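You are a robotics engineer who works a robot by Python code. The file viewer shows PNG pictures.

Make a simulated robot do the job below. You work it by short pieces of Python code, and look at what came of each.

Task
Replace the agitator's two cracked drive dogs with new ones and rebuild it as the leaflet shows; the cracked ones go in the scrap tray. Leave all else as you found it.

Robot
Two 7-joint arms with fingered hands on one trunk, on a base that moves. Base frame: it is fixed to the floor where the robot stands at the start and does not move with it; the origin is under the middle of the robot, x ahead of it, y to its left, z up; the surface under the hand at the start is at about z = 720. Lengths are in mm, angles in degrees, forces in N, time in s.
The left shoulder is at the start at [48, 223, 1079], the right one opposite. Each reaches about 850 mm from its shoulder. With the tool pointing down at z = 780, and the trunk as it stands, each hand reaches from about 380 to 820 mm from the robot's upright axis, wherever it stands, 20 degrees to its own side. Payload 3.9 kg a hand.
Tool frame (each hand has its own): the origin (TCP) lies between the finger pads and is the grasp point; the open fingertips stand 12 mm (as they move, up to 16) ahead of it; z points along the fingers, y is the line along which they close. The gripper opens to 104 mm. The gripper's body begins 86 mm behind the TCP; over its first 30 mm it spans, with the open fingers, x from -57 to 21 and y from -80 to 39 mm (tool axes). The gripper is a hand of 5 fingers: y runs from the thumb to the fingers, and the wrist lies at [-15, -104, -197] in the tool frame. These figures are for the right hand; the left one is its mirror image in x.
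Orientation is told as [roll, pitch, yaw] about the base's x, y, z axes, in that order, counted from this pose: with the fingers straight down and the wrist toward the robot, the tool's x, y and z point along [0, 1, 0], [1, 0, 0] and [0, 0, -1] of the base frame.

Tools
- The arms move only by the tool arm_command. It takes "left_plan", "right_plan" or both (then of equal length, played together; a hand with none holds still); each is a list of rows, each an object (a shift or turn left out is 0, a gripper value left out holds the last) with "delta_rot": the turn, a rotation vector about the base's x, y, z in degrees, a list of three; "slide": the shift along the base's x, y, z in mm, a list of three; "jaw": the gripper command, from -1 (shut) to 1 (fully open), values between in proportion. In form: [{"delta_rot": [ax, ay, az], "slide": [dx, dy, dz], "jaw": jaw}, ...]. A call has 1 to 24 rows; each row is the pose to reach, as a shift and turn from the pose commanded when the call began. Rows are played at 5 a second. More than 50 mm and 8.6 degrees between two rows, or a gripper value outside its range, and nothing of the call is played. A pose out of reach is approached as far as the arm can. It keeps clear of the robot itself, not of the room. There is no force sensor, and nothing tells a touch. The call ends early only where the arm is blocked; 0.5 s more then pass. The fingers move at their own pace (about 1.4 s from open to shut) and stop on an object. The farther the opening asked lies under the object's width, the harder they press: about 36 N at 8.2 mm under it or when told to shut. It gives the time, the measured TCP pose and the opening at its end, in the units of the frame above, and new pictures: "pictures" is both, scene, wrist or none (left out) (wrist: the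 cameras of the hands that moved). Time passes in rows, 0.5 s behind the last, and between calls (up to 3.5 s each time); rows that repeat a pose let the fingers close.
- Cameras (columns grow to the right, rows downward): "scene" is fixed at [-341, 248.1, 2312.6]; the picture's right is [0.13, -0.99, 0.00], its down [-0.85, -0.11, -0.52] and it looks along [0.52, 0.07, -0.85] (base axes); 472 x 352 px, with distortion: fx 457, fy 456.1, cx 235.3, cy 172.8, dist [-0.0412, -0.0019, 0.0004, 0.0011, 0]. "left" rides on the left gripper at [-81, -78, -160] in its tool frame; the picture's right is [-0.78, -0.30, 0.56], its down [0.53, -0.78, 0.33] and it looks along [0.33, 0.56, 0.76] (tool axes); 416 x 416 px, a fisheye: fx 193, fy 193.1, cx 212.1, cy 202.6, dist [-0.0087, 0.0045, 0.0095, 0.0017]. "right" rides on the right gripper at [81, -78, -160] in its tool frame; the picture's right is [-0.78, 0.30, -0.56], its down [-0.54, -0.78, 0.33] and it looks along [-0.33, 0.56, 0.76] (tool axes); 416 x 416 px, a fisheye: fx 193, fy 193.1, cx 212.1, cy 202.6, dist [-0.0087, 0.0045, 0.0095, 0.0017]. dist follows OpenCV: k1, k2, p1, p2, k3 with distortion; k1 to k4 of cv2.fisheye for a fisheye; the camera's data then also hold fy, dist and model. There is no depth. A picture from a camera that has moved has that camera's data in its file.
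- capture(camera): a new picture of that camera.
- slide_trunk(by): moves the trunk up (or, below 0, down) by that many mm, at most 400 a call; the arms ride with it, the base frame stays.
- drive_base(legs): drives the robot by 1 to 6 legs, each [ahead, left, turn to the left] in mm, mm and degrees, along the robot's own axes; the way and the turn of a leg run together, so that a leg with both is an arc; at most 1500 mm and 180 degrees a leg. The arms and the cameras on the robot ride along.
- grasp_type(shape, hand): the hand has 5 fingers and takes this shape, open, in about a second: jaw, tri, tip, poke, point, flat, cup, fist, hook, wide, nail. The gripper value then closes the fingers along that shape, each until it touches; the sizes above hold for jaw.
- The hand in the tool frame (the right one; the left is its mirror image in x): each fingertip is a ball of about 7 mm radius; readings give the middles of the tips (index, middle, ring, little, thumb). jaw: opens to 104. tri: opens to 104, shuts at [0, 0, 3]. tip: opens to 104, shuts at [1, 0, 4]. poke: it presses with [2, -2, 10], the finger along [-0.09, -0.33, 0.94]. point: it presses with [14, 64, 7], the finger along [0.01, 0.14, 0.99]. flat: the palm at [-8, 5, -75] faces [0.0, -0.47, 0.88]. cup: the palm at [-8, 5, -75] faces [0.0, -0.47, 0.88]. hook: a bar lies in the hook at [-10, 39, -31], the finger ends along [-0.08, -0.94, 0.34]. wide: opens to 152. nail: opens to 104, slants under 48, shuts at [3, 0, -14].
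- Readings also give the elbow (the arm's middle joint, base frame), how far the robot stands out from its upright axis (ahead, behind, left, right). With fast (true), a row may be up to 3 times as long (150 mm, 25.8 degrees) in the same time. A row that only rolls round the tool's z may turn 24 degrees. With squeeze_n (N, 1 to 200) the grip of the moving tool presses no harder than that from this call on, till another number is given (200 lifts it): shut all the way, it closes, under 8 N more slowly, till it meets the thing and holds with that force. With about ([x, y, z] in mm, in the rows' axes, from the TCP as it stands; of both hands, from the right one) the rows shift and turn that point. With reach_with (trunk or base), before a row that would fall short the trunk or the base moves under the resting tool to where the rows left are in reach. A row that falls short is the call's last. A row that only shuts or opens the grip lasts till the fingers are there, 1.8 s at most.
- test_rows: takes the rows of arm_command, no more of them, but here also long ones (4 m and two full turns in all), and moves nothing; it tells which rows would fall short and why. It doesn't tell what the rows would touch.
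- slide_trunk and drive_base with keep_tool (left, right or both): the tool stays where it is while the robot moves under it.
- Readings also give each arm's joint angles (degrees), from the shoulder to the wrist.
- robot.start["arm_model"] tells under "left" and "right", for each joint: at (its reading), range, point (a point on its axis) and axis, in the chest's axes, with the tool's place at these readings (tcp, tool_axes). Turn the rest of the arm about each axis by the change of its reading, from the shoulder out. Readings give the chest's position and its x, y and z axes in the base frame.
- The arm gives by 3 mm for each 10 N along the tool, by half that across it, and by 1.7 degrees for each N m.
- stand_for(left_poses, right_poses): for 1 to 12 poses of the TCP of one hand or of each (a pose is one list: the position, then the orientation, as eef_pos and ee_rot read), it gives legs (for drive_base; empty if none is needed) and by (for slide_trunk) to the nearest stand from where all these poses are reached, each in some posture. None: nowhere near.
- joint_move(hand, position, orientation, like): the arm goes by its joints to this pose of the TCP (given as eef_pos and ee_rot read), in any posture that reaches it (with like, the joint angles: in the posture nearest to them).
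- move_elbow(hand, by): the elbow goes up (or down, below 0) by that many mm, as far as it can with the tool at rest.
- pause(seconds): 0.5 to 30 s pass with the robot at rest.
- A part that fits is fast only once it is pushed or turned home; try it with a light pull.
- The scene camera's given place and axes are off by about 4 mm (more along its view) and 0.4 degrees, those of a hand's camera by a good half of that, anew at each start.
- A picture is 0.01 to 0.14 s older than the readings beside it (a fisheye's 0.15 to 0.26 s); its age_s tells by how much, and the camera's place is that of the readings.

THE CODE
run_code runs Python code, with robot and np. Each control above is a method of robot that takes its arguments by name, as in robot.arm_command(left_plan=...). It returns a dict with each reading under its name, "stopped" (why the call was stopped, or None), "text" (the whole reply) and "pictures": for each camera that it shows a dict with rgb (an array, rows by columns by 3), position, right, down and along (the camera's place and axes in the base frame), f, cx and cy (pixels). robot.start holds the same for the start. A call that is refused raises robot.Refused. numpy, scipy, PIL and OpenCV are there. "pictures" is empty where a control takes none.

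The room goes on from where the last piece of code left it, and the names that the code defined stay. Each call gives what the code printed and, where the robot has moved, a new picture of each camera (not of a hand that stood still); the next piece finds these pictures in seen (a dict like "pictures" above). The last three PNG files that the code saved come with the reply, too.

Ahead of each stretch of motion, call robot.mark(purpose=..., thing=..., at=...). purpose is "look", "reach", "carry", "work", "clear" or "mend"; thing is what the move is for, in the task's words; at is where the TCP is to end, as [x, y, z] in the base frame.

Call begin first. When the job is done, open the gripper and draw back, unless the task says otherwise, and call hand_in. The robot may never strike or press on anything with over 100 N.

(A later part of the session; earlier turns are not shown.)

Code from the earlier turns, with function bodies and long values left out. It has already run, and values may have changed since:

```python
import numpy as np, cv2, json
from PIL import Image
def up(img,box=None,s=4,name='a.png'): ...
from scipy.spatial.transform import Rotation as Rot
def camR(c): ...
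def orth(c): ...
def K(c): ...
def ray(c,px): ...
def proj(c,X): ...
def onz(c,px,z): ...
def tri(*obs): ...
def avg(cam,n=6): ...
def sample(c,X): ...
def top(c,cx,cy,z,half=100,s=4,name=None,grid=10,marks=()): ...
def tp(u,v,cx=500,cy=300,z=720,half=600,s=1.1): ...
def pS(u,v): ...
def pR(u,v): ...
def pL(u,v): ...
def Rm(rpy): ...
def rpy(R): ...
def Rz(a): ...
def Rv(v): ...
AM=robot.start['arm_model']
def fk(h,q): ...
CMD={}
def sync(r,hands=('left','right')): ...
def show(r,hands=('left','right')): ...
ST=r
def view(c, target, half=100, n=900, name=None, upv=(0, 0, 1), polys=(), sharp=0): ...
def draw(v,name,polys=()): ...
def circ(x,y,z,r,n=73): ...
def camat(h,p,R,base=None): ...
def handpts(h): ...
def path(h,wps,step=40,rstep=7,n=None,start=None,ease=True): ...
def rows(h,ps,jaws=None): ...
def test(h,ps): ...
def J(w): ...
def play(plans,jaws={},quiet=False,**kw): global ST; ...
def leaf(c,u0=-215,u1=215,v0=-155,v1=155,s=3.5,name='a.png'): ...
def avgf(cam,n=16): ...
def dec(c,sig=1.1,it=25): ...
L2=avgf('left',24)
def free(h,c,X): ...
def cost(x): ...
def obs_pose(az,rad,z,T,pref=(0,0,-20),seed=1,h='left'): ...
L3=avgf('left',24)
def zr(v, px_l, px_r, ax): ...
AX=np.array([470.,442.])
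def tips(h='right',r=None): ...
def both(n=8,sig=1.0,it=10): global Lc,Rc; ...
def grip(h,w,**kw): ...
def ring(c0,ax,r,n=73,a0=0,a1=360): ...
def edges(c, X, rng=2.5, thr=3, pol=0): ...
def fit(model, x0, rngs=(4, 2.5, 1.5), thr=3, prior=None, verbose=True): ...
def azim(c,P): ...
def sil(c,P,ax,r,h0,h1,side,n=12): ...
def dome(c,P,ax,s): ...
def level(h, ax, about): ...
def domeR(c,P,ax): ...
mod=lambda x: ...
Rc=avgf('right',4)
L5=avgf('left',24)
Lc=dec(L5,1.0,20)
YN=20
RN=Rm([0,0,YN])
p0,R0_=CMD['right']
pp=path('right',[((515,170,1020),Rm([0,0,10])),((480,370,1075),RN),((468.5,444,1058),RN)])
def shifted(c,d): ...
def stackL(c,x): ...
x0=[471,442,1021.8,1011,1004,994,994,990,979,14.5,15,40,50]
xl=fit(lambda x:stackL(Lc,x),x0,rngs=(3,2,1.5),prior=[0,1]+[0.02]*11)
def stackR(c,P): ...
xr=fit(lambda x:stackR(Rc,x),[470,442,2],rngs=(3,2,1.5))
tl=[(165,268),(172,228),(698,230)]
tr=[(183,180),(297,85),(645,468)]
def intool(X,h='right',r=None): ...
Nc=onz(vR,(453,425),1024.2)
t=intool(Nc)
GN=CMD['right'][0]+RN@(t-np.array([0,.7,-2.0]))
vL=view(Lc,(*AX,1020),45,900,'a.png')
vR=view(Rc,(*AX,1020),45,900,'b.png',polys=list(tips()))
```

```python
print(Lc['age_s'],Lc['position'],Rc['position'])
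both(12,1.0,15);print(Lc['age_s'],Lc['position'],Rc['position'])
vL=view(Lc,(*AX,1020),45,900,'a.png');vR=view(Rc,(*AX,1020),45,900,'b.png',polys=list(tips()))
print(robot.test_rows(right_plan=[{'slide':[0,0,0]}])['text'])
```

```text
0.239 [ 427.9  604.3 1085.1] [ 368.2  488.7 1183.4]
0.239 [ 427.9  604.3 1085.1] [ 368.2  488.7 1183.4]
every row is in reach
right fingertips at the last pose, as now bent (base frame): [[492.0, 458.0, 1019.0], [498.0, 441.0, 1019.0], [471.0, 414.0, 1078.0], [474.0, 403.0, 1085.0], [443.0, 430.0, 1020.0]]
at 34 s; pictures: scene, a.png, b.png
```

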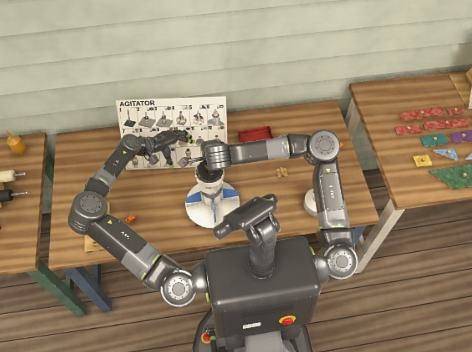

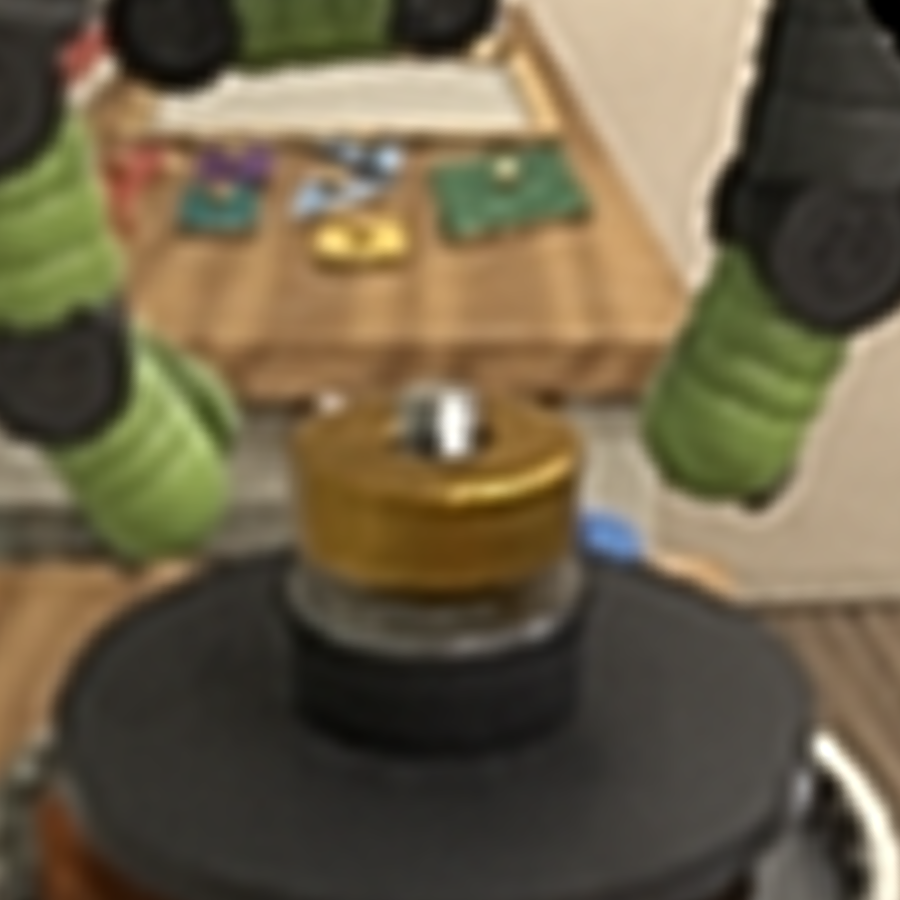

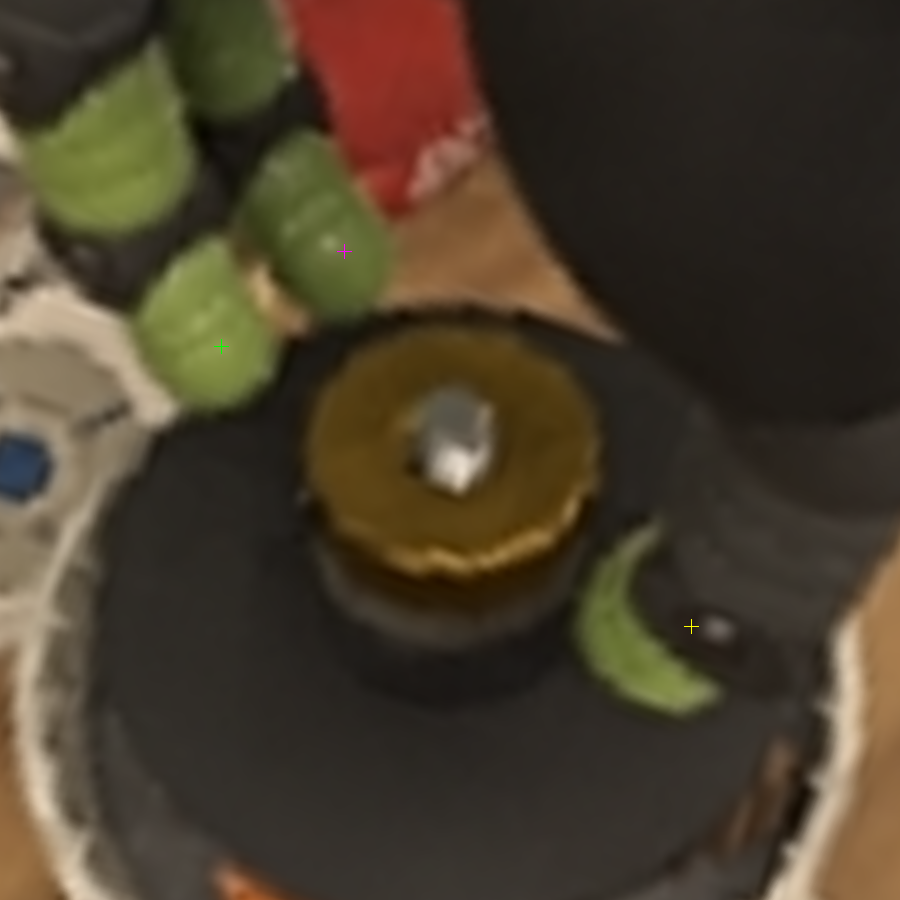

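```python
ST=robot.pause(seconds=0.5);show(ST,['right']);print(ST['right_fingertips'])
both(12,1.0,15);print(Lc['age_s'],Lc['position'],Rc['position'])
vL=view(Lc,(*AX,1020),45,900,'a.png');vR=view(Rc,(*AX,1020),45,900,'b.png',polys=list(tips()))
```

```text
right [468.7, 440.1, 1024.4] [0.0, 0.1, 20.0] w 42.0 q [119.9, 6.0, -89.2, 96.6, -104.2, 89.1, -91.8] el [446.4, 95.9, 1211.4]
t 34.7 stopped None base [47.8, 221.0, 17.2] chest [55.1, 222.8, 1090.0]
[[9.1, 27.5, 3.9], [-8.8, 28.1, 4.2], [-24.7, -6.9, -55.3], [-36.1, -7.6, -61.4], [-0.2, -28.9, 3.1]]
0.25 [ 427.8  604.4 1085.2] [ 368.2  488.6 1183.5]
at 35 s; pictures: scene, a.png, b.png
```

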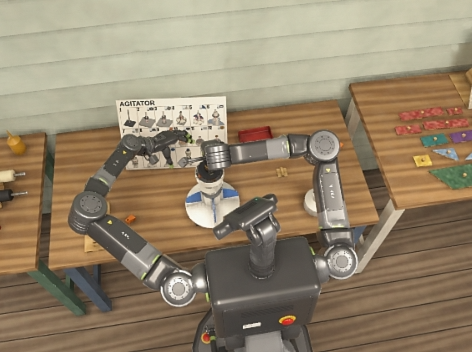

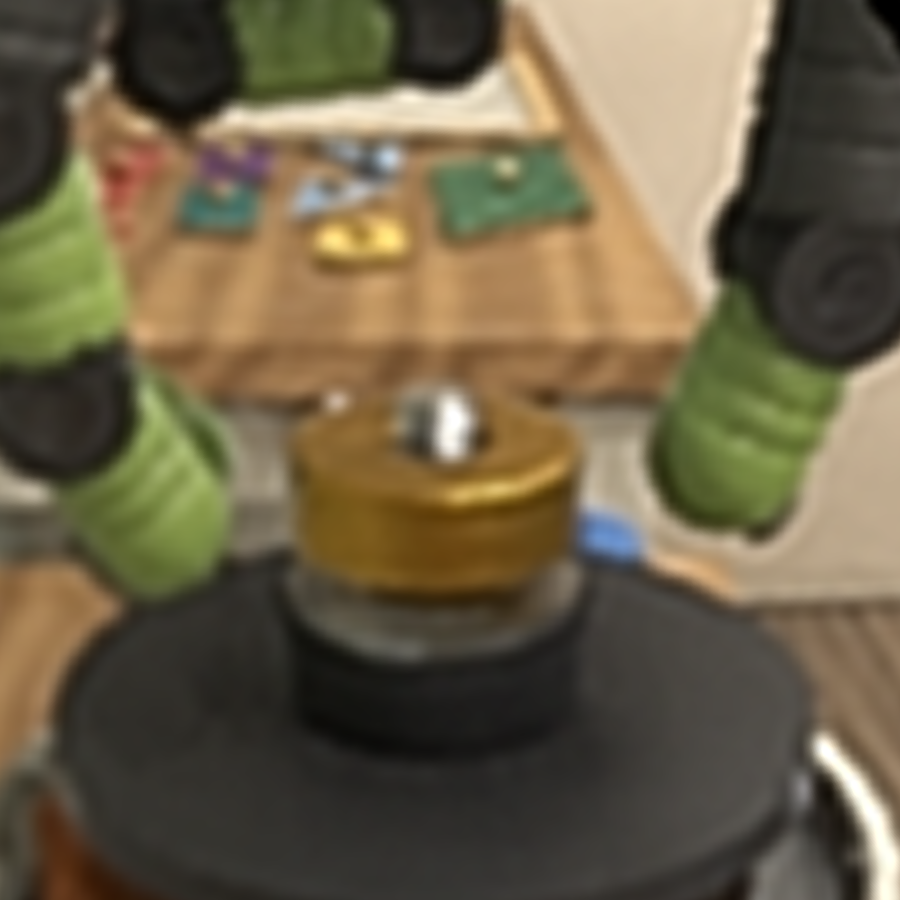

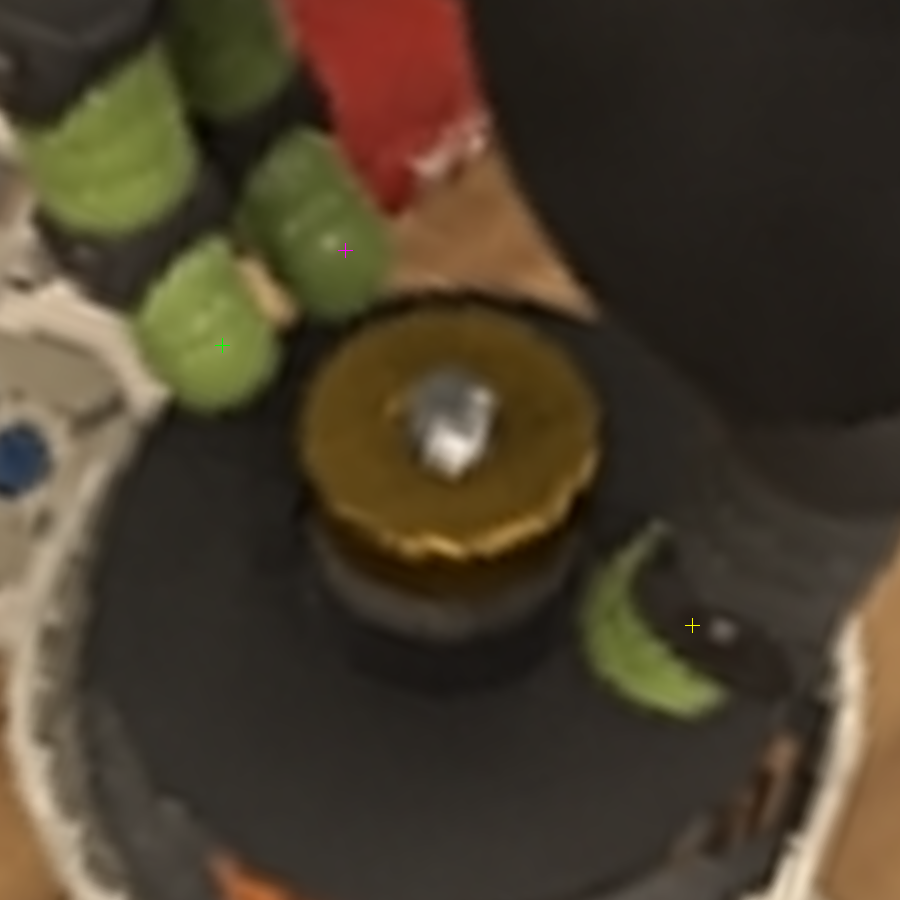

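```python
Nc=onz(vR,(450,432),1024.4+0.5);print(Nc,intool(Nc))
GN=CMD['right'][0]+[0,0,-1.2]
play({'right':[(GN,RN)]},quiet=True)
grip('right',20,squeeze_n=25);print(ST['right_fingertips'])
both(8,1.0,15);v1=view(Lc,(*AX,1005),55,700);w1=view(Rc,(*AX,1020),45,700);LcN=Lc;RcN=Rc
robot.mark(purpose='work',thing='nut',at=list(map(float,GN+[0,0,4])))
play({'right':[(GN+[0,0,d],RN) for d in(1.5,3,4,4)]});print(ST['right_fingertips'])
both(8,1.0,15);v2=view(Lc,(*AX,1005),55,700);w2=view(Rc,(*AX,1020),45,700)
Image.fromarray(np.vstack([np.hstack([v1['rgb'],v2['rgb']]),np.hstack([w1['rgb'],w2['rgb']])])).save('a.png')
```

```text
[ 468.81  442.49 1024.9 ] [ 2.21  0.92 -0.5 ]
["right joints allow a turn about the tool's z of: [70.0, -60.0]"]
right [466.8, 440.4, 1022.6] [-0.1, 0.1, 20.1] w 21.9 q [119.7, 6.0, -89.3, 96.7, -104.3, 89.0, -91.8] el [448.2, 97.6, 1213.6]
t 36.8 stopped None base [47.8, 221.0, 17.2] chest [55.0, 222.5, 1090.0]
 err [-1.55 -1.45  1.2 ] [-0.13  0.06  0.1 ]
["right joints allow a turn about the tool's z of: [70.0, -60.0]"]
[[9.3, 16.5, 3.9], [-9.7, 16.7, 3.0], [-25.1, -7.5, -61.8], [-36.3, -7.2, -67.8], [-1.7, -17.8, 2.0]]
right [468.9, 439.0, 1024.1] [-0.2, 0.1, 20.1] w 21.8 q [120.0, 6.0, -89.1, 96.6, -104.1, 89.2, -91.9] el [450.5, 92.4, 1214.6]
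t 38.2 stopped None base [47.8, 221.0, 17.2] chest [55.8, 223.1, 1089.1]
 err [ 0.55 -2.85 -1.3 ] [-0.22  0.03  0.1 ]
["right joints allow a turn about the tool's z of: [70.0, -60.0]"]
[[9.8, 18.7, 4.3], [-9.1, 16.7, 4.2], [-24.9, -4.7, -65.8], [-37.6, -5.1, -71.1], [-0.2, -19.4, 3.0]]
at 38 s; pictures: scene, right, a.png
```

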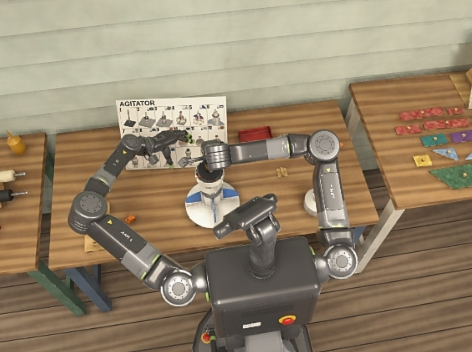

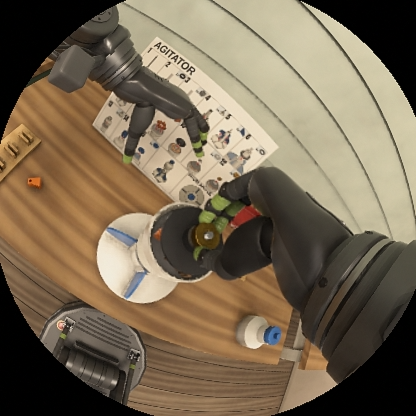

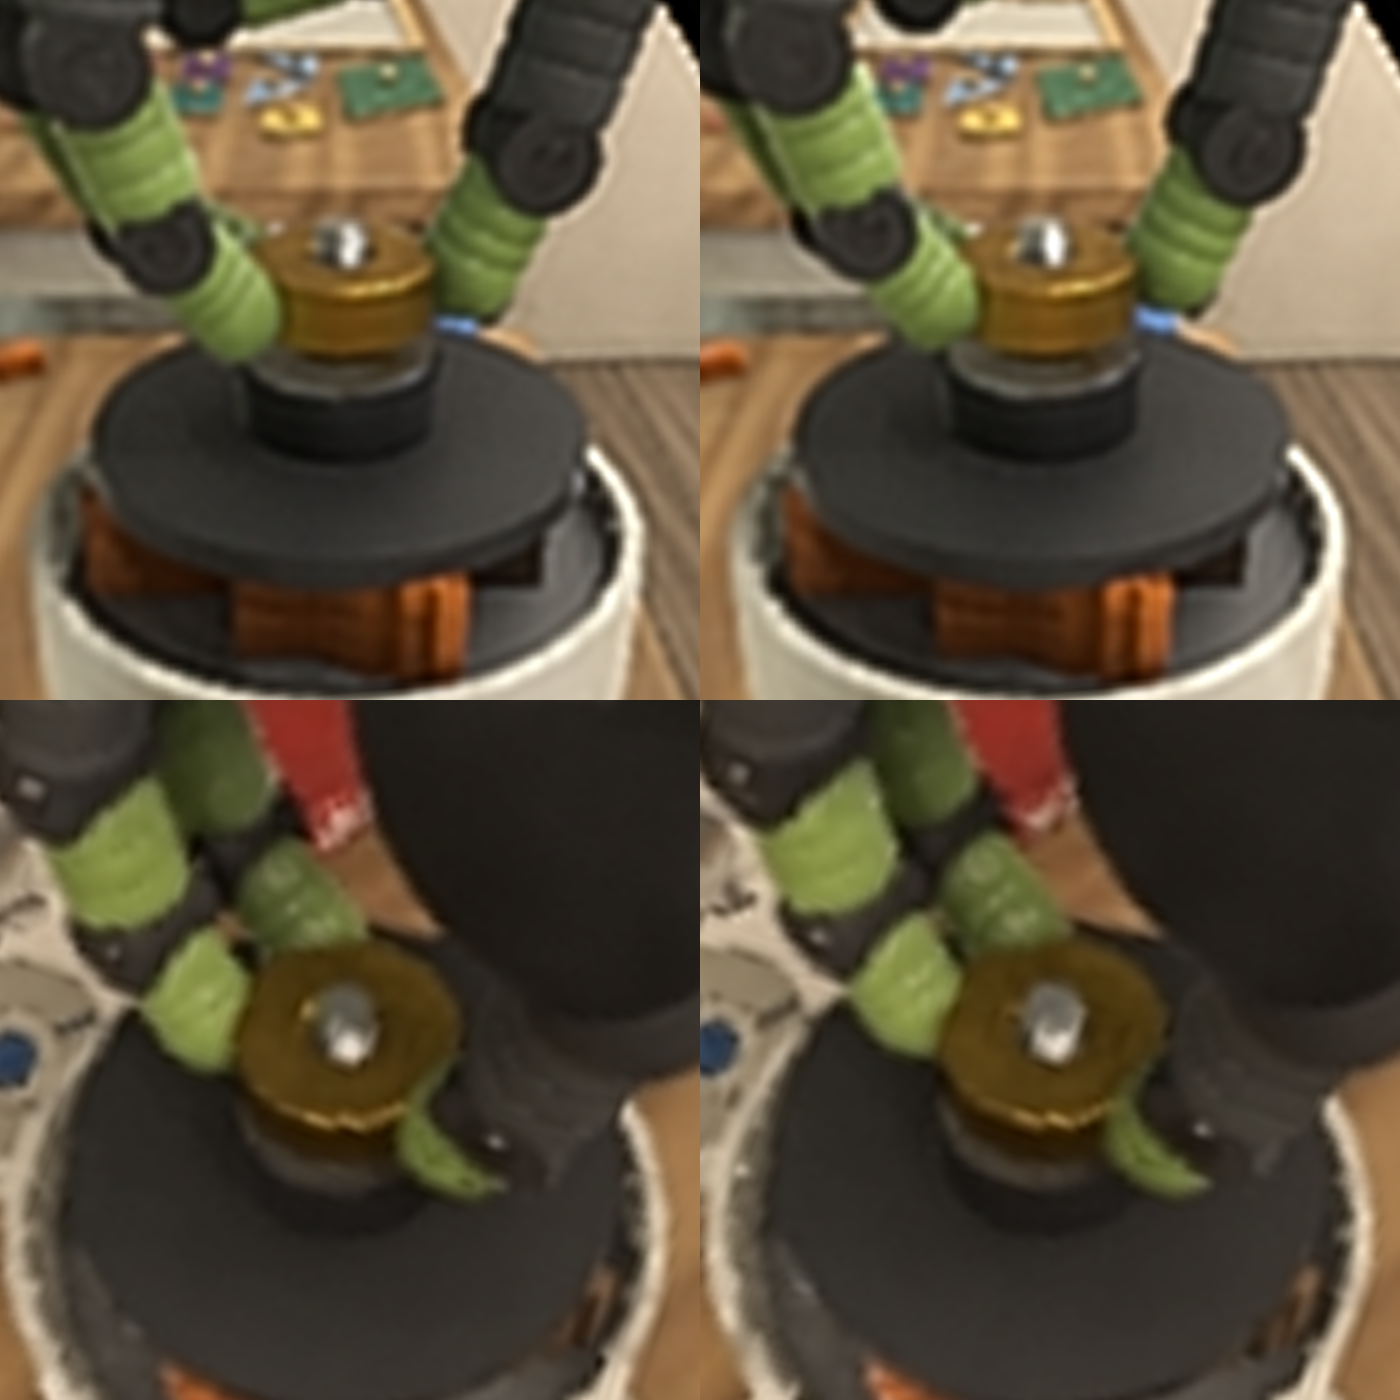

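```python
def pair(name='a.png',hl=55,hr=45,zl=1005,zr=1020,prev=None,n=700):
    both(8,1.0,15);v=view(Lc,(*AX,zl),hl,n);w=view(Rc,(*AX,zr),hr,n)
    im=np.hstack([v['rgb'],w['rgb']])
    Image.fromarray(im if prev is None else np.vstack([prev,im])).save(name);return im,v,w
prev=np.hstack([v2['rgb'],w2['rgb']]);Lraw0=Lc
ps=[(GN+[0,0,2],Rz(a)@RN) for a in(5,12,20,27,30,30)]
play({'right':ps});print(ST['right_fingertips'])
im,v,w=pair(prev=prev)
Image.fromarray(np.hstack([cv2.resize(c['rgb'][150:340,250:416],None,fx=4,fy=4,interpolation=cv2.INTER_CUBIC) for c in(Lraw0,Lc)])).save('b.png')
```

```text
right [469.7, 438.9, 1025.3] [0.0, -0.1, 49.9] w 22.7 q [115.0, 14.1, -85.1, 99.7, -102.1, 74.5, -122.7] el [466.0, 48.8, 1186.2]
t 39.9 stopped None base [47.8, 221.1, 17.2] chest [56.0, 222.7, 1089.2]
 err [ 1.35 -2.95  1.9 ] [ 0.08 -0.06 -0.1 ]
["right joints allow a turn about the tool's z of: [100.0, -30.0]"]
[[8.7, 19.2, 3.5], [-9.1, 16.7, 4.2], [-24.9, -4.7, -65.8], [-37.6, -5.1, -71.1], [1.2, -19.0, 3.0]]
at 40 s; pictures: scene, right, a.png, b.png
```

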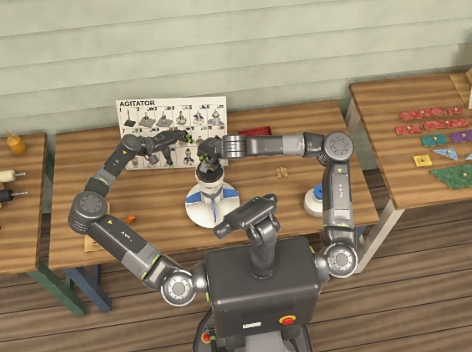

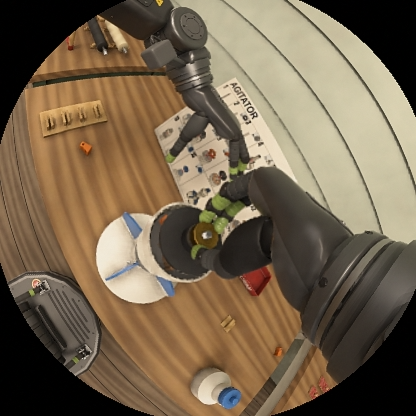

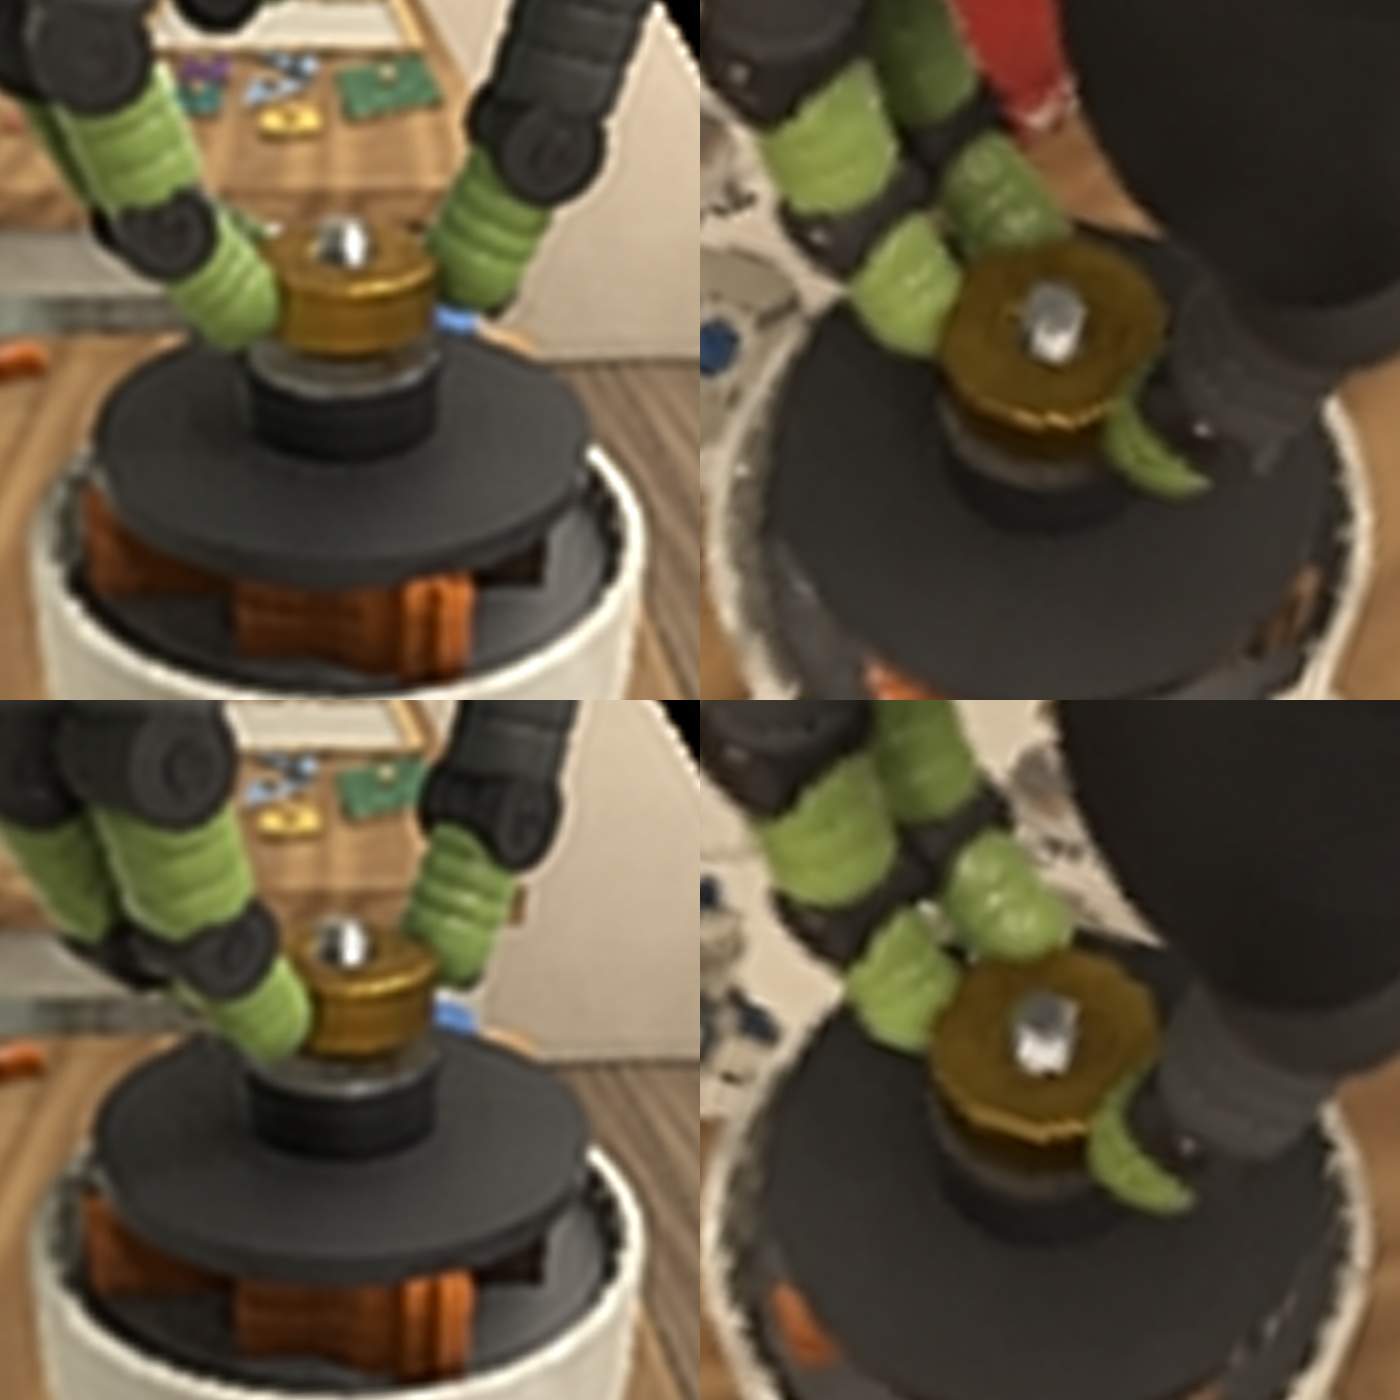

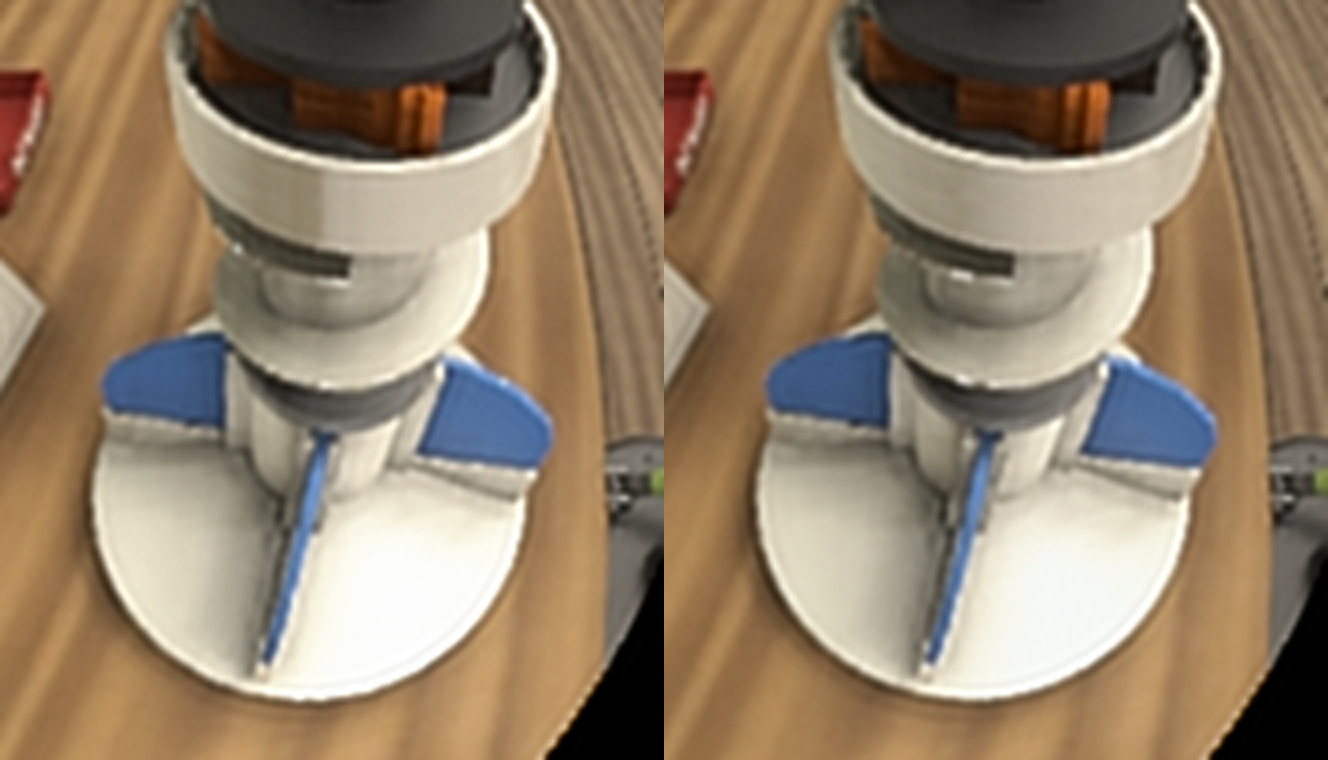

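```python
robot.mark(purpose='mend',thing='nut',at=list(map(float,GN+[0,0,-1.5])))
grip('right',36,quiet=True)
GN=GN+np.array([0.3,0.5,-1.5])
play({'right':path('right',[(GN,RN)],rstep=8)},quiet=True)
grip('right',14,squeeze_n=200);print(ST['right_fingertips'])
im,v,w=pair()
robot.mark(purpose='work',thing='nut',at=list(map(float,GN+[0,0,8])))
play({'right':[(GN+[0,0,d],RN) for d in(2,4,5.5,7,8,8)]});print(ST['right_fingertips'])
im,v,w=pair(prev=im)
```

```text
["right joints allow a turn about the tool's z of: [100.0, -30.0]"]
["right joints allow a turn about the tool's z of: [70.0, -60.0]"]
right [468.9, 442.0, 1020.1] [0.0, 0.0, 19.9] w 19.1 q [119.4, 6.0, -89.3, 96.9, -104.7, 89.0, -91.4] el [448.7, 94.8, 1210.7]
t 44.4 stopped None base [47.8, 221.1, 17.2] chest [53.9, 223.2, 1089.0]
 err [ 0.25 -0.35  0.2 ] [ 0.   0.  -0.1]
["right joints allow a turn about the tool's z of: [70.0, -60.0]"]
[[8.6, 15.9, 4.4], [-8.7, 16.6, 4.0], [-25.5, -6.9, -59.7], [-34.7, -8.0, -66.1], [1.1, -18.0, 3.3]]
right [468.1, 441.4, 1024.6] [0.1, 0.0, 19.9] w 17.3 q [119.8, 6.1, -88.9, 96.7, -104.3, 89.3, -91.8] el [450.0, 96.2, 1210.2]
t 46.1 stopped None base [47.8, 221.1, 17.2] chest [55.5, 223.3, 1089.0]
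 err [-0.55 -0.95 -3.3 ] [ 0.09  0.03 -0.1 ]
["right joints allow a turn about the tool's z of: [70.0, -60.0]"]
[[8.6, 15.9, 4.4], [-9.9, 17.4, 4.9], [-24.6, -3.6, -66.4], [-37.2, -6.2, -71.1], [1.1, -18.9, 2.6]]
at 46 s; pictures: scene, right, a.png
```

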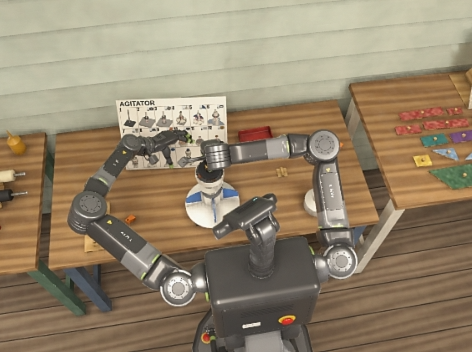

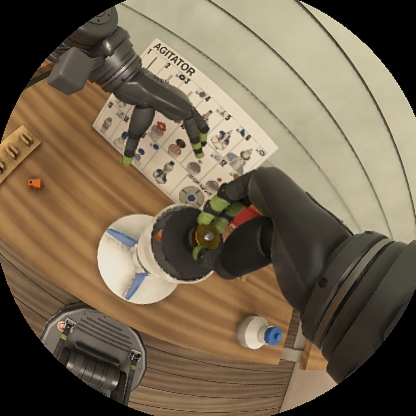

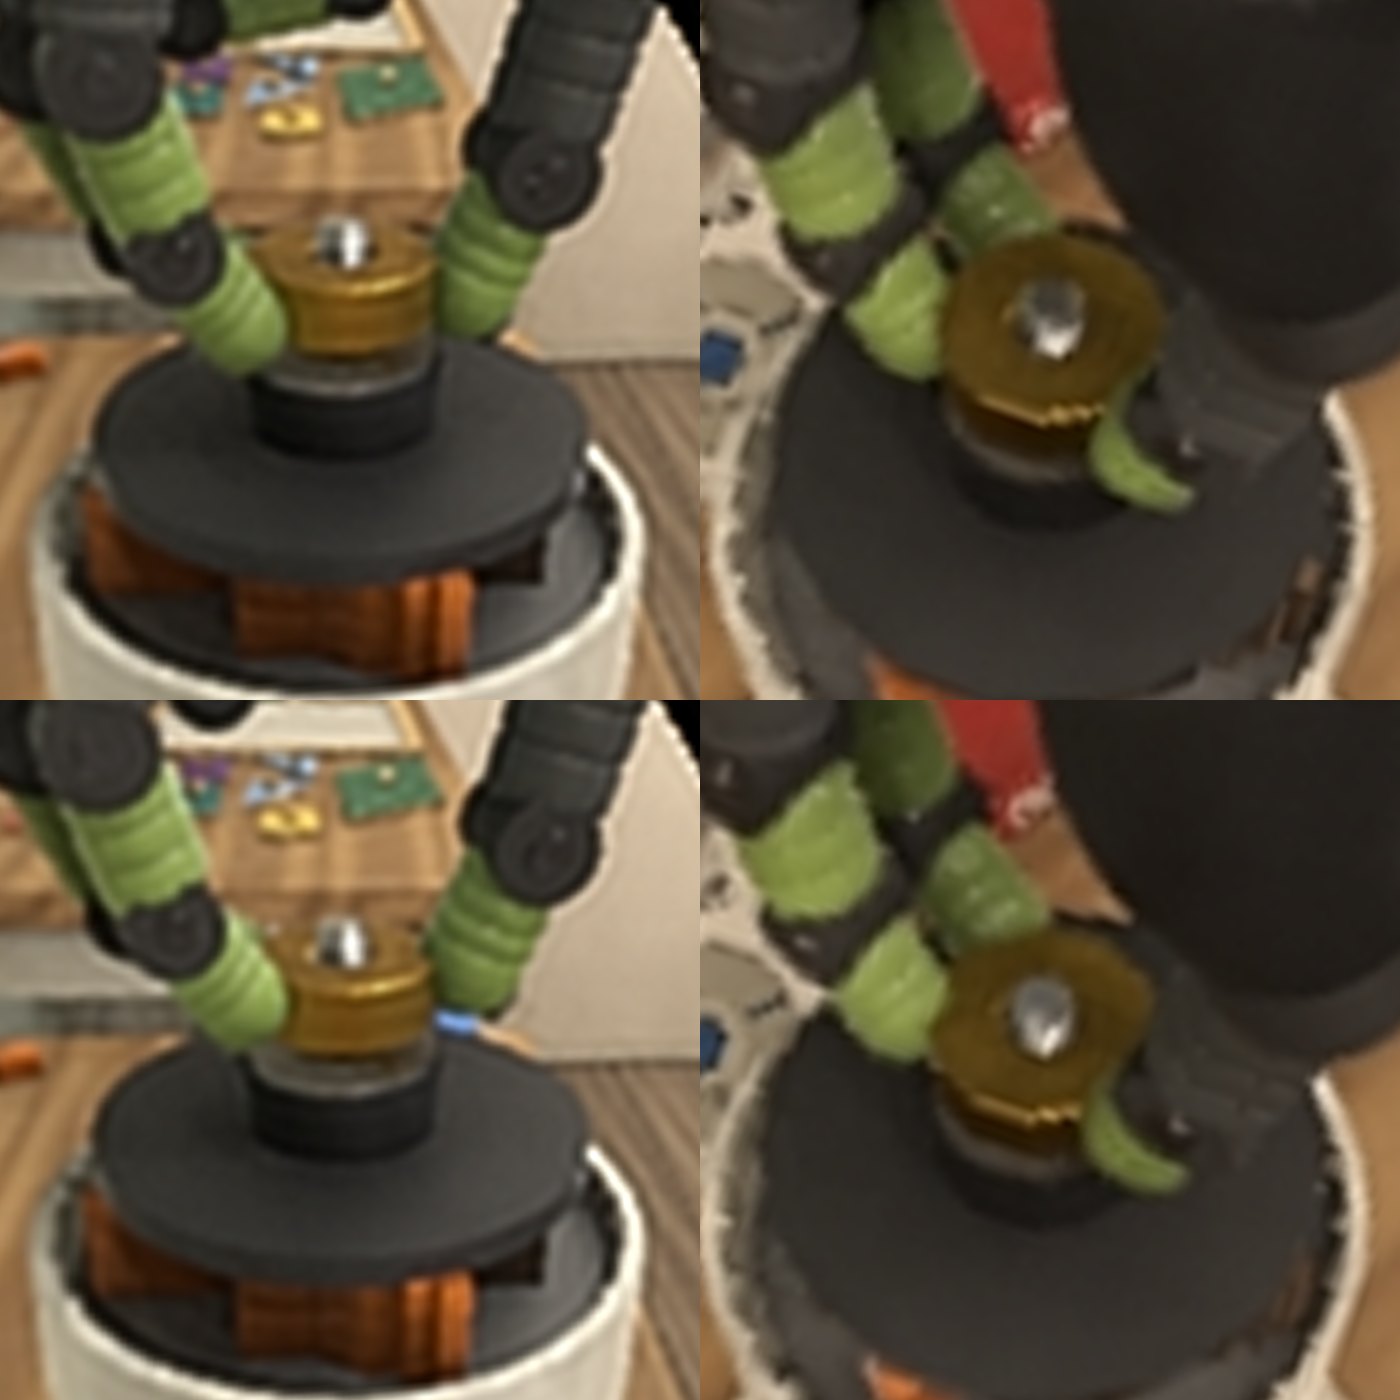

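```python
def prof(c,ref):
    # vertical profile through the nut's front, in the reference camera's geometry
    v=dict(ref);v['rgb']=c['rgb'];w=view(v,(*AX,1008),24,480);return w['rgb'].astype(float)
ims=[prof(c,LcN) for c in(dec(L5,1.0,15),LcN,Lraw0,Lc)]
import matplotlib;matplotlib.use('Agg');import matplotlib.pyplot as plt
fig,axs=plt.subplots(2,1,figsize=(14,9))
for im_,nm in zip(ims,('before','gripped','pulled','now')):
    b=im_[:,215:265].mean(1);axs[0].plot(b[:,0],label=nm);axs[1].plot(b[:,0]-b[:,2],label=nm)
    y=b[:,0]-b[:,2];g=np.gradient(y);l=np.gradient(b.mean(1))
    def pk(g,a,b_):
        i=a+g[a:b_].argmax();s=slice(i-6,i+7);w=np.maximum(g[s]-g[i]*.5,0);return round((w*np.arange(i-6,i+7)).sum()/w.sum()/10,2)
    print(nm,'nut bottom',pk(-g,190,290),'washer bottom',pk(-l,280,340),'hub bottom',pk(l,380,450))
axs[0].legend();plt.savefig('a.png');plt.close()
Image.fromarray(np.hstack(ims).astype(np.uint8)).save('b.png')
```

```text
Traceback (most recent call last):
  File "code36", line 6, in <module>
    import matplotlib;matplotlib.use('Agg');import matplotlib.pyplot as plt
    ^^^^^^^^^^^^^^^^^
ModuleNotFoundError: No module named 'matplotlib'
at 46 s; pictures: none, as the robot has not moved
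```

```python
def pk(g,a,b_):
    i=a+g[a:b_].argmax();s=slice(i-6,i+7);w=np.maximum(g[s]-g[i]*.5,0);return round((w*np.arange(i-6,i+7)).sum()/w.sum()/10,2)
for im_,nm in zip(ims,('before','gripped','pulled','now')):
    b=im_[:,215:265].mean(1);y=b[:,0]-b[:,2];g=np.gradient(y);l=np.gradient(b.mean(1))
    print(nm,'nut top hl',pk(b.mean(1)-b.mean(1)[60:160].min(),80,160),'nut bottom',pk(-l,190,260),'washer bottom',pk(-l,270,330),'hub bottom',pk(l,360,450))
Image.fromarray(np.hstack(ims).astype(np.uint8)).save('b.png')
_=leaf(dec(L3,1.05,60),-210,-140,-45,45,12,'a.png')
_=leaf(dec(L2,1.05,40),60,210,40,135,9,'c.png')
```

```text
before nut top hl 10.2 nut bottom 18.82 washer bottom 27.59 hub bottom 44.99
gripped nut top hl 10.5 nut bottom 18.67 washer bottom 27.11 hub bottom 44.59
pulled nut top hl 9.9 nut bottom 18.6 washer bottom 26.92 hub bottom 44.49
now nut top hl 9.9 nut bottom 18.58 washer bottom 26.84 hub bottom 44.16
at 46 s; pictures: b.png, a.png, c.png
```

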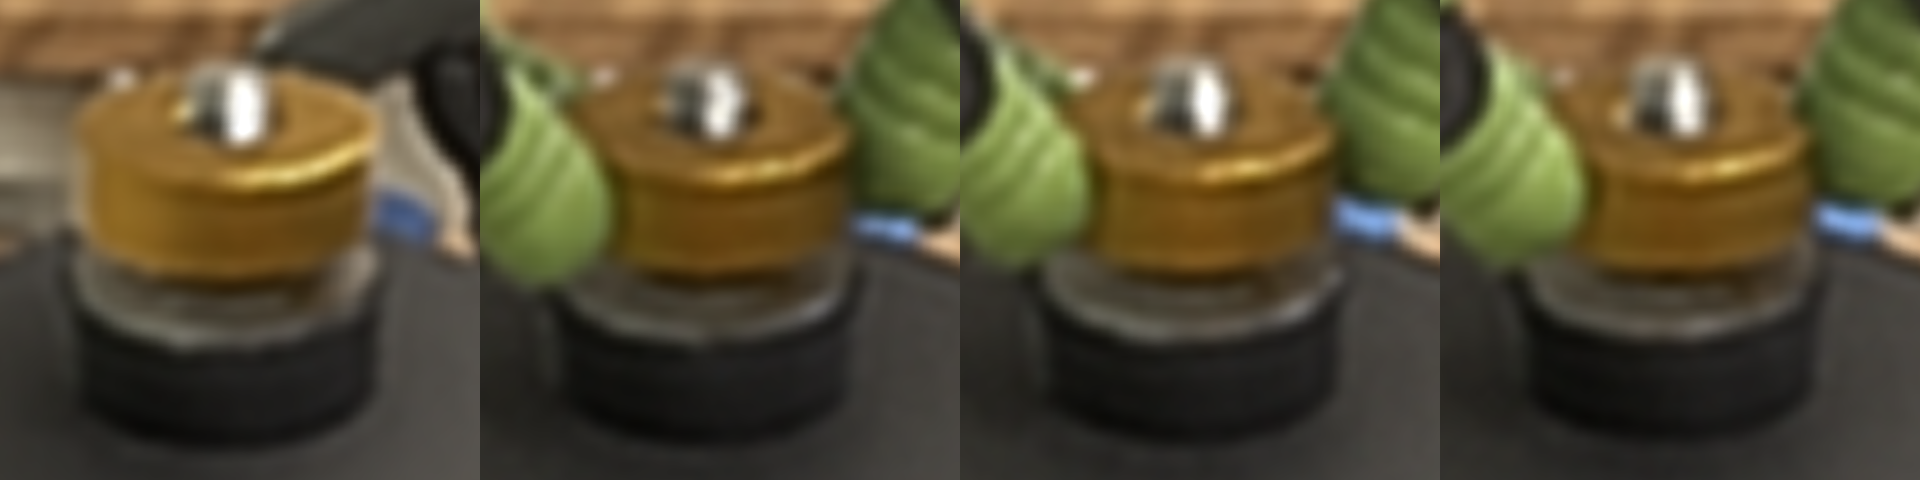

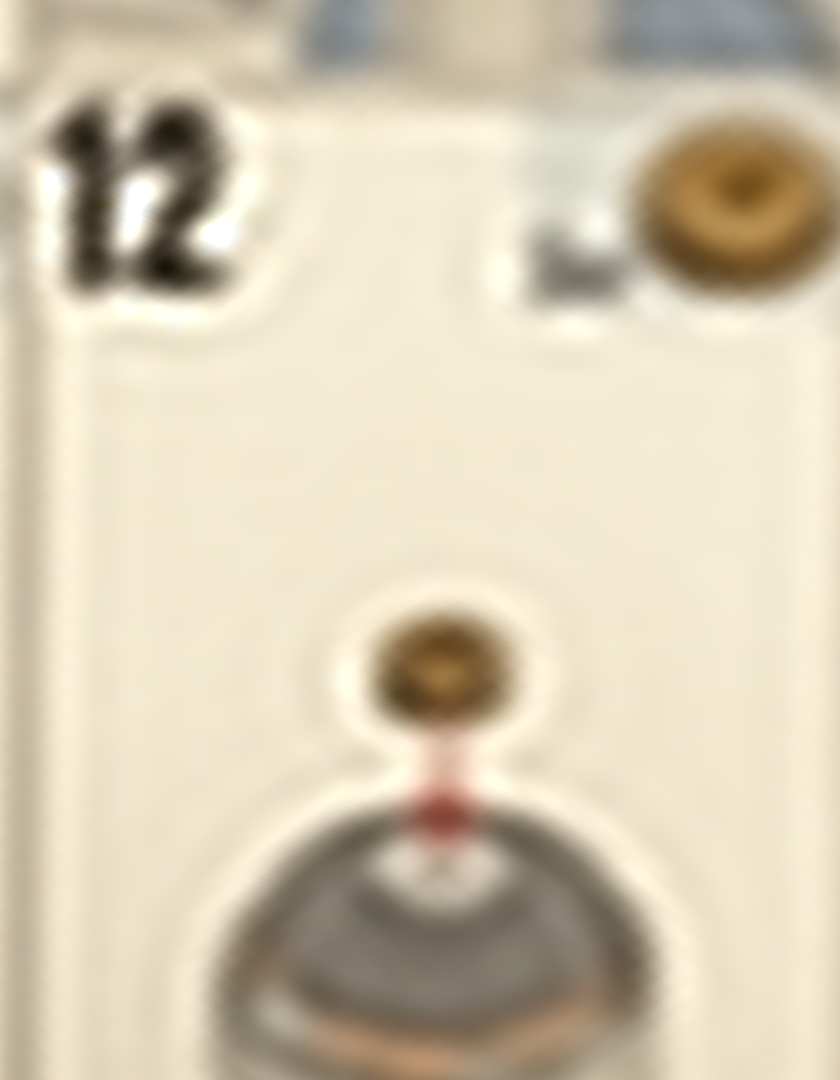

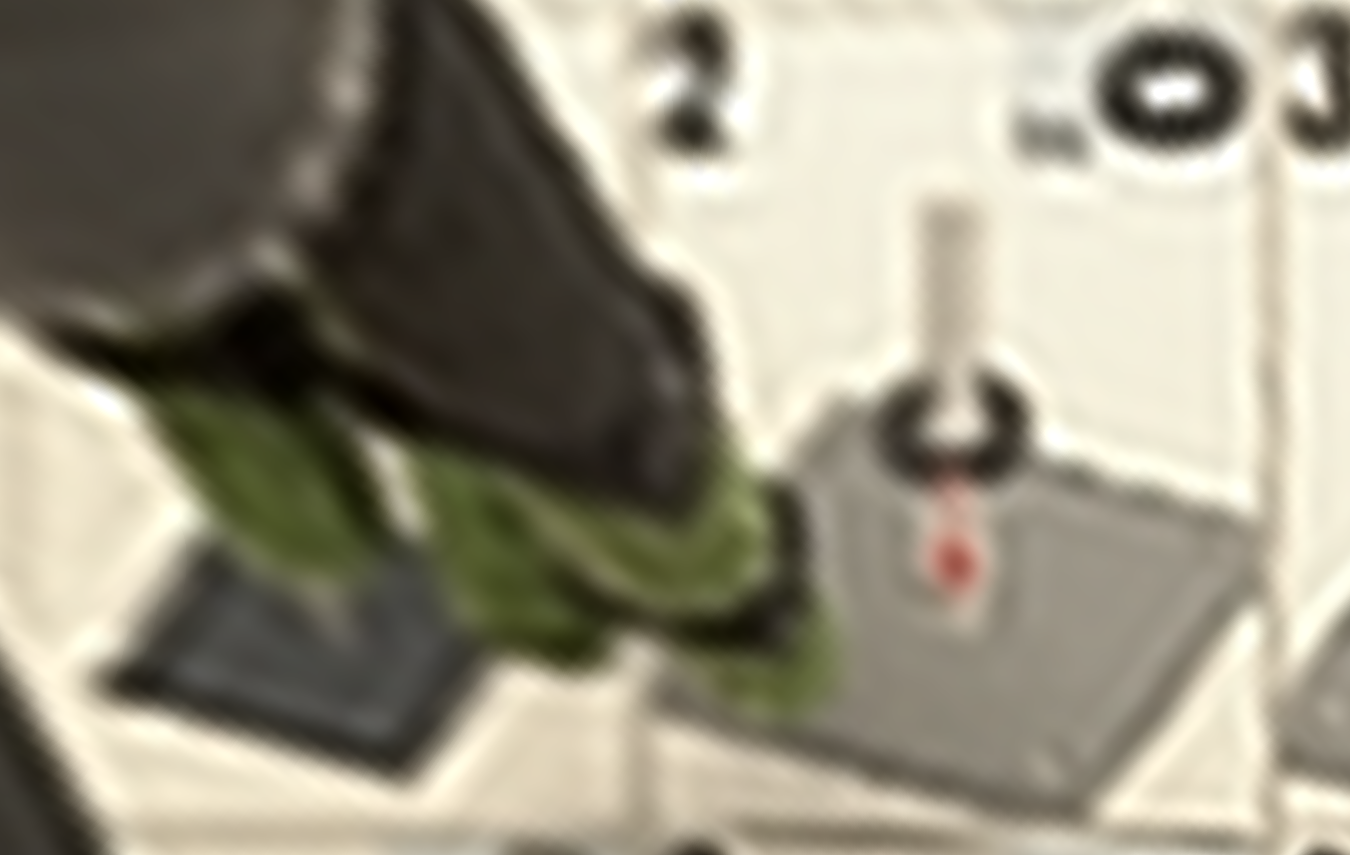

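```python
def chest(r=None):
    r=r or ST;u,s,vt=np.linalg.svd(np.array(r['chest axes']).T);return np.array(r['chest position']),u@vt
def ik(h,p,R,q0,ch=None,w=0.02,iters=25):
    Cp,CR=ch or chest();pt=CR.T@(np.array(p)-Cp);Rt=CR.T@R;q=np.array(q0,float);lim=np.array(AM[h]['range'])
    for _ in range(iters):
        P,Rq,pts,axs=fk(h,q);e=np.r_[(pt-P)/200,Rot.from_matrix(Rt@Rq.T).as_rotvec()]
        Jm=np.vstack([np.cross(axs,P-pts).T/200,axs.T])
        mid=lim.mean(1);hw=(lim[:,1]-lim[:,0])/2;u=(q-mid)/hw;g=-w*u**7
        Ji=Jm.T@np.linalg.inv(Jm@Jm.T+1e-4*np.eye(6));dq=Ji@e+(np.eye(7)-Ji@Jm)@g
        q=np.clip(q+np.degrees(dq)*min(1,.3/max(1e-9,np.abs(dq).max())),lim[:,0]+1,lim[:,1]-1)
    return q,np.linalg.norm(e[:3])*200,np.degrees(np.linalg.norm(e[3:])),Cp+fk(h,q)[2][3]@CR.T
for dz in(0,100,180):
    ch=(chest()[0]+[0,0,dz],chest()[1]);print('trunk',dz)
    q0=ik('right',GN,RN,ST['right_joint angles'],ch)[0]
    for sg in(1,-1):
        q=q0
        for a in range(20,20+sg*220,sg*10):
            q2,e,er,el=ik('right',GN,Rm([0,0,a]),q,ch,w=.1)
            if e>1.5 or er>1: break
            q=q2;ell=el
        print(sg,'last yaw',a-sg*10,q.round(),ell.round())
for a in(-70,-60,110,130):
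    test('right',path('right',[(GN,Rm([0,0,a]))],rstep=8))
```

```text
trunk 0
1 last yaw 80 [ 111.   17.  -83.   94.  -87.   64. -162.] [ 478.   39. 1162.]
-1 last yaw -60 [ 132.  -22. -115.   55.  -64.  111.  -39.] [ 356.  227. 1247.]
trunk 100
1 last yaw 80 [ 108.   18.  -97.   99.  -94.   50. -158.] [ 483.   35. 1242.]
-1 last yaw -60 [ 119.  -21. -114.   62.  -74.  106.  -30.] [ 388.  231. 1289.]
trunk 180
1 last yaw 80 [ 105.   16. -108.   98. -102.   39. -152.] [ 485.   47. 1302.]
-1 last yaw -60 [ 107.  -21. -113.   61.  -84.  105.  -26.] [ 404.  236. 1306.]
right hand would fall short: row 11, 12, 13 (row 11: the arm would meet the robot's body; short by 0.0 mm and 3.0 degrees; the last pose is in reach with the trunk moved by 100.0 mm; with reach_with the robot looks for a place from which the rows are in reach)
right fingertips at the last pose, as now bent (base frame): [[483.0, 428.0, 1017.0], [466.0, 421.0, 1016.0], [444.0, 435.0, 1087.0], [432.0, 433.0, 1092.0], [464.0, 458.0, 1018.0]]
every row is in reach
right fingertips at the last pose, as now bent (base frame): [[485.0, 431.0, 1017.0], [470.0, 421.0, 1016.0], [445.0, 431.0, 1087.0], [434.0, 427.0, 1092.0], [460.0, 457.0, 1018.0]]
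right hand would fall short: row 10, 11, 12, 13 (row 10: joint 7 at its end (1 is at the shoulder); short by 1.0 mm and 5.0 degrees; another posture of the arm reaches the last pose; with reach_with the robot looks for a place from which the rows are in reach)
right fingertips at the last pose, as now bent (base frame): [[455.0, 452.0, 1017.0], [472.0, 459.0, 1016.0], [494.0, 445.0, 1087.0], [506.0, 447.0, 1092.0], [475.0, 422.0, 1018.0]]
right hand would fall short: row 10, 11, 12, 13, 14, 15, 16 (row 10: joint 7 at its end (1 is at the shoulder); short by 0.0 mm and 3.0 degrees; another posture of the arm reaches the last pose; with reach_with the robot looks for a place from which the rows are in reach)
right fingertips at the last pose, as now bent (base frame): [[452.0, 447.0, 1017.0], [465.0, 459.0, 1016.0], [491.0, 453.0, 1087.0], [501.0, 459.0, 1092.0], [481.0, 425.0, 1018.0]]
at 46 s; pictures: scene
```

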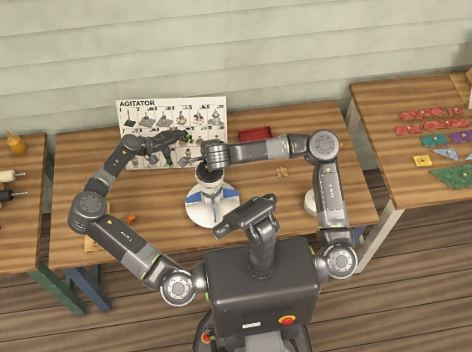

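```python
robot.mark(purpose='work',thing='nut',at=list(map(float,GN)))
play({'right':[(GN+[0,0,4],RN)]},quiet=True)
grip('right',40,quiet=True)
GN=np.array([468.7,442.2,1020.5])
def yaws(p,a0,a1,dz=0,step=13):
    n=int(np.ceil(abs(a1-a0)/step))+1;s=np.arange(1,n+1)/n;a=min(.3,1/n);v=1/(1-a)
    s=np.where(s<a,v*s*s/(2*a),np.where(s>1-a,1-v*(1-s)**2/(2*a),v*(s-a/2)))
    return [(np.array(p)+[0,0,dz*t],Rm([0,0,a0+(a1-a0)*t])) for t in s]
pp=path('right',[(GN,Rm([0,0,-45]))],rstep=8)
play({'right':pp+pp[-1:]})
im,v,w=pair()
```

```text
["right joints allow a turn about the tool's z of: [70.0, -60.0]"]
["right joints allow a turn about the tool's z of: [70.0, -60.0]"]
right [469.4, 440.6, 1021.4] [0.0, -0.3, -44.7] w 38.8 q [123.2, -14.3, -98.1, 66.8, -86.2, 115.3, -44.6] el [393.4, 196.9, 1222.6]
t 51.1 stopped None base [47.8, 221.0, 17.2] chest [53.6, 222.1, 1092.0]
 err [ 0.7 -1.6  0.9] [-0.21 -0.21  0.3 ]
["right joints allow a turn about the tool's z of: [10.0, -130.0]"]
at 51 s; pictures: scene, right, a.png
```

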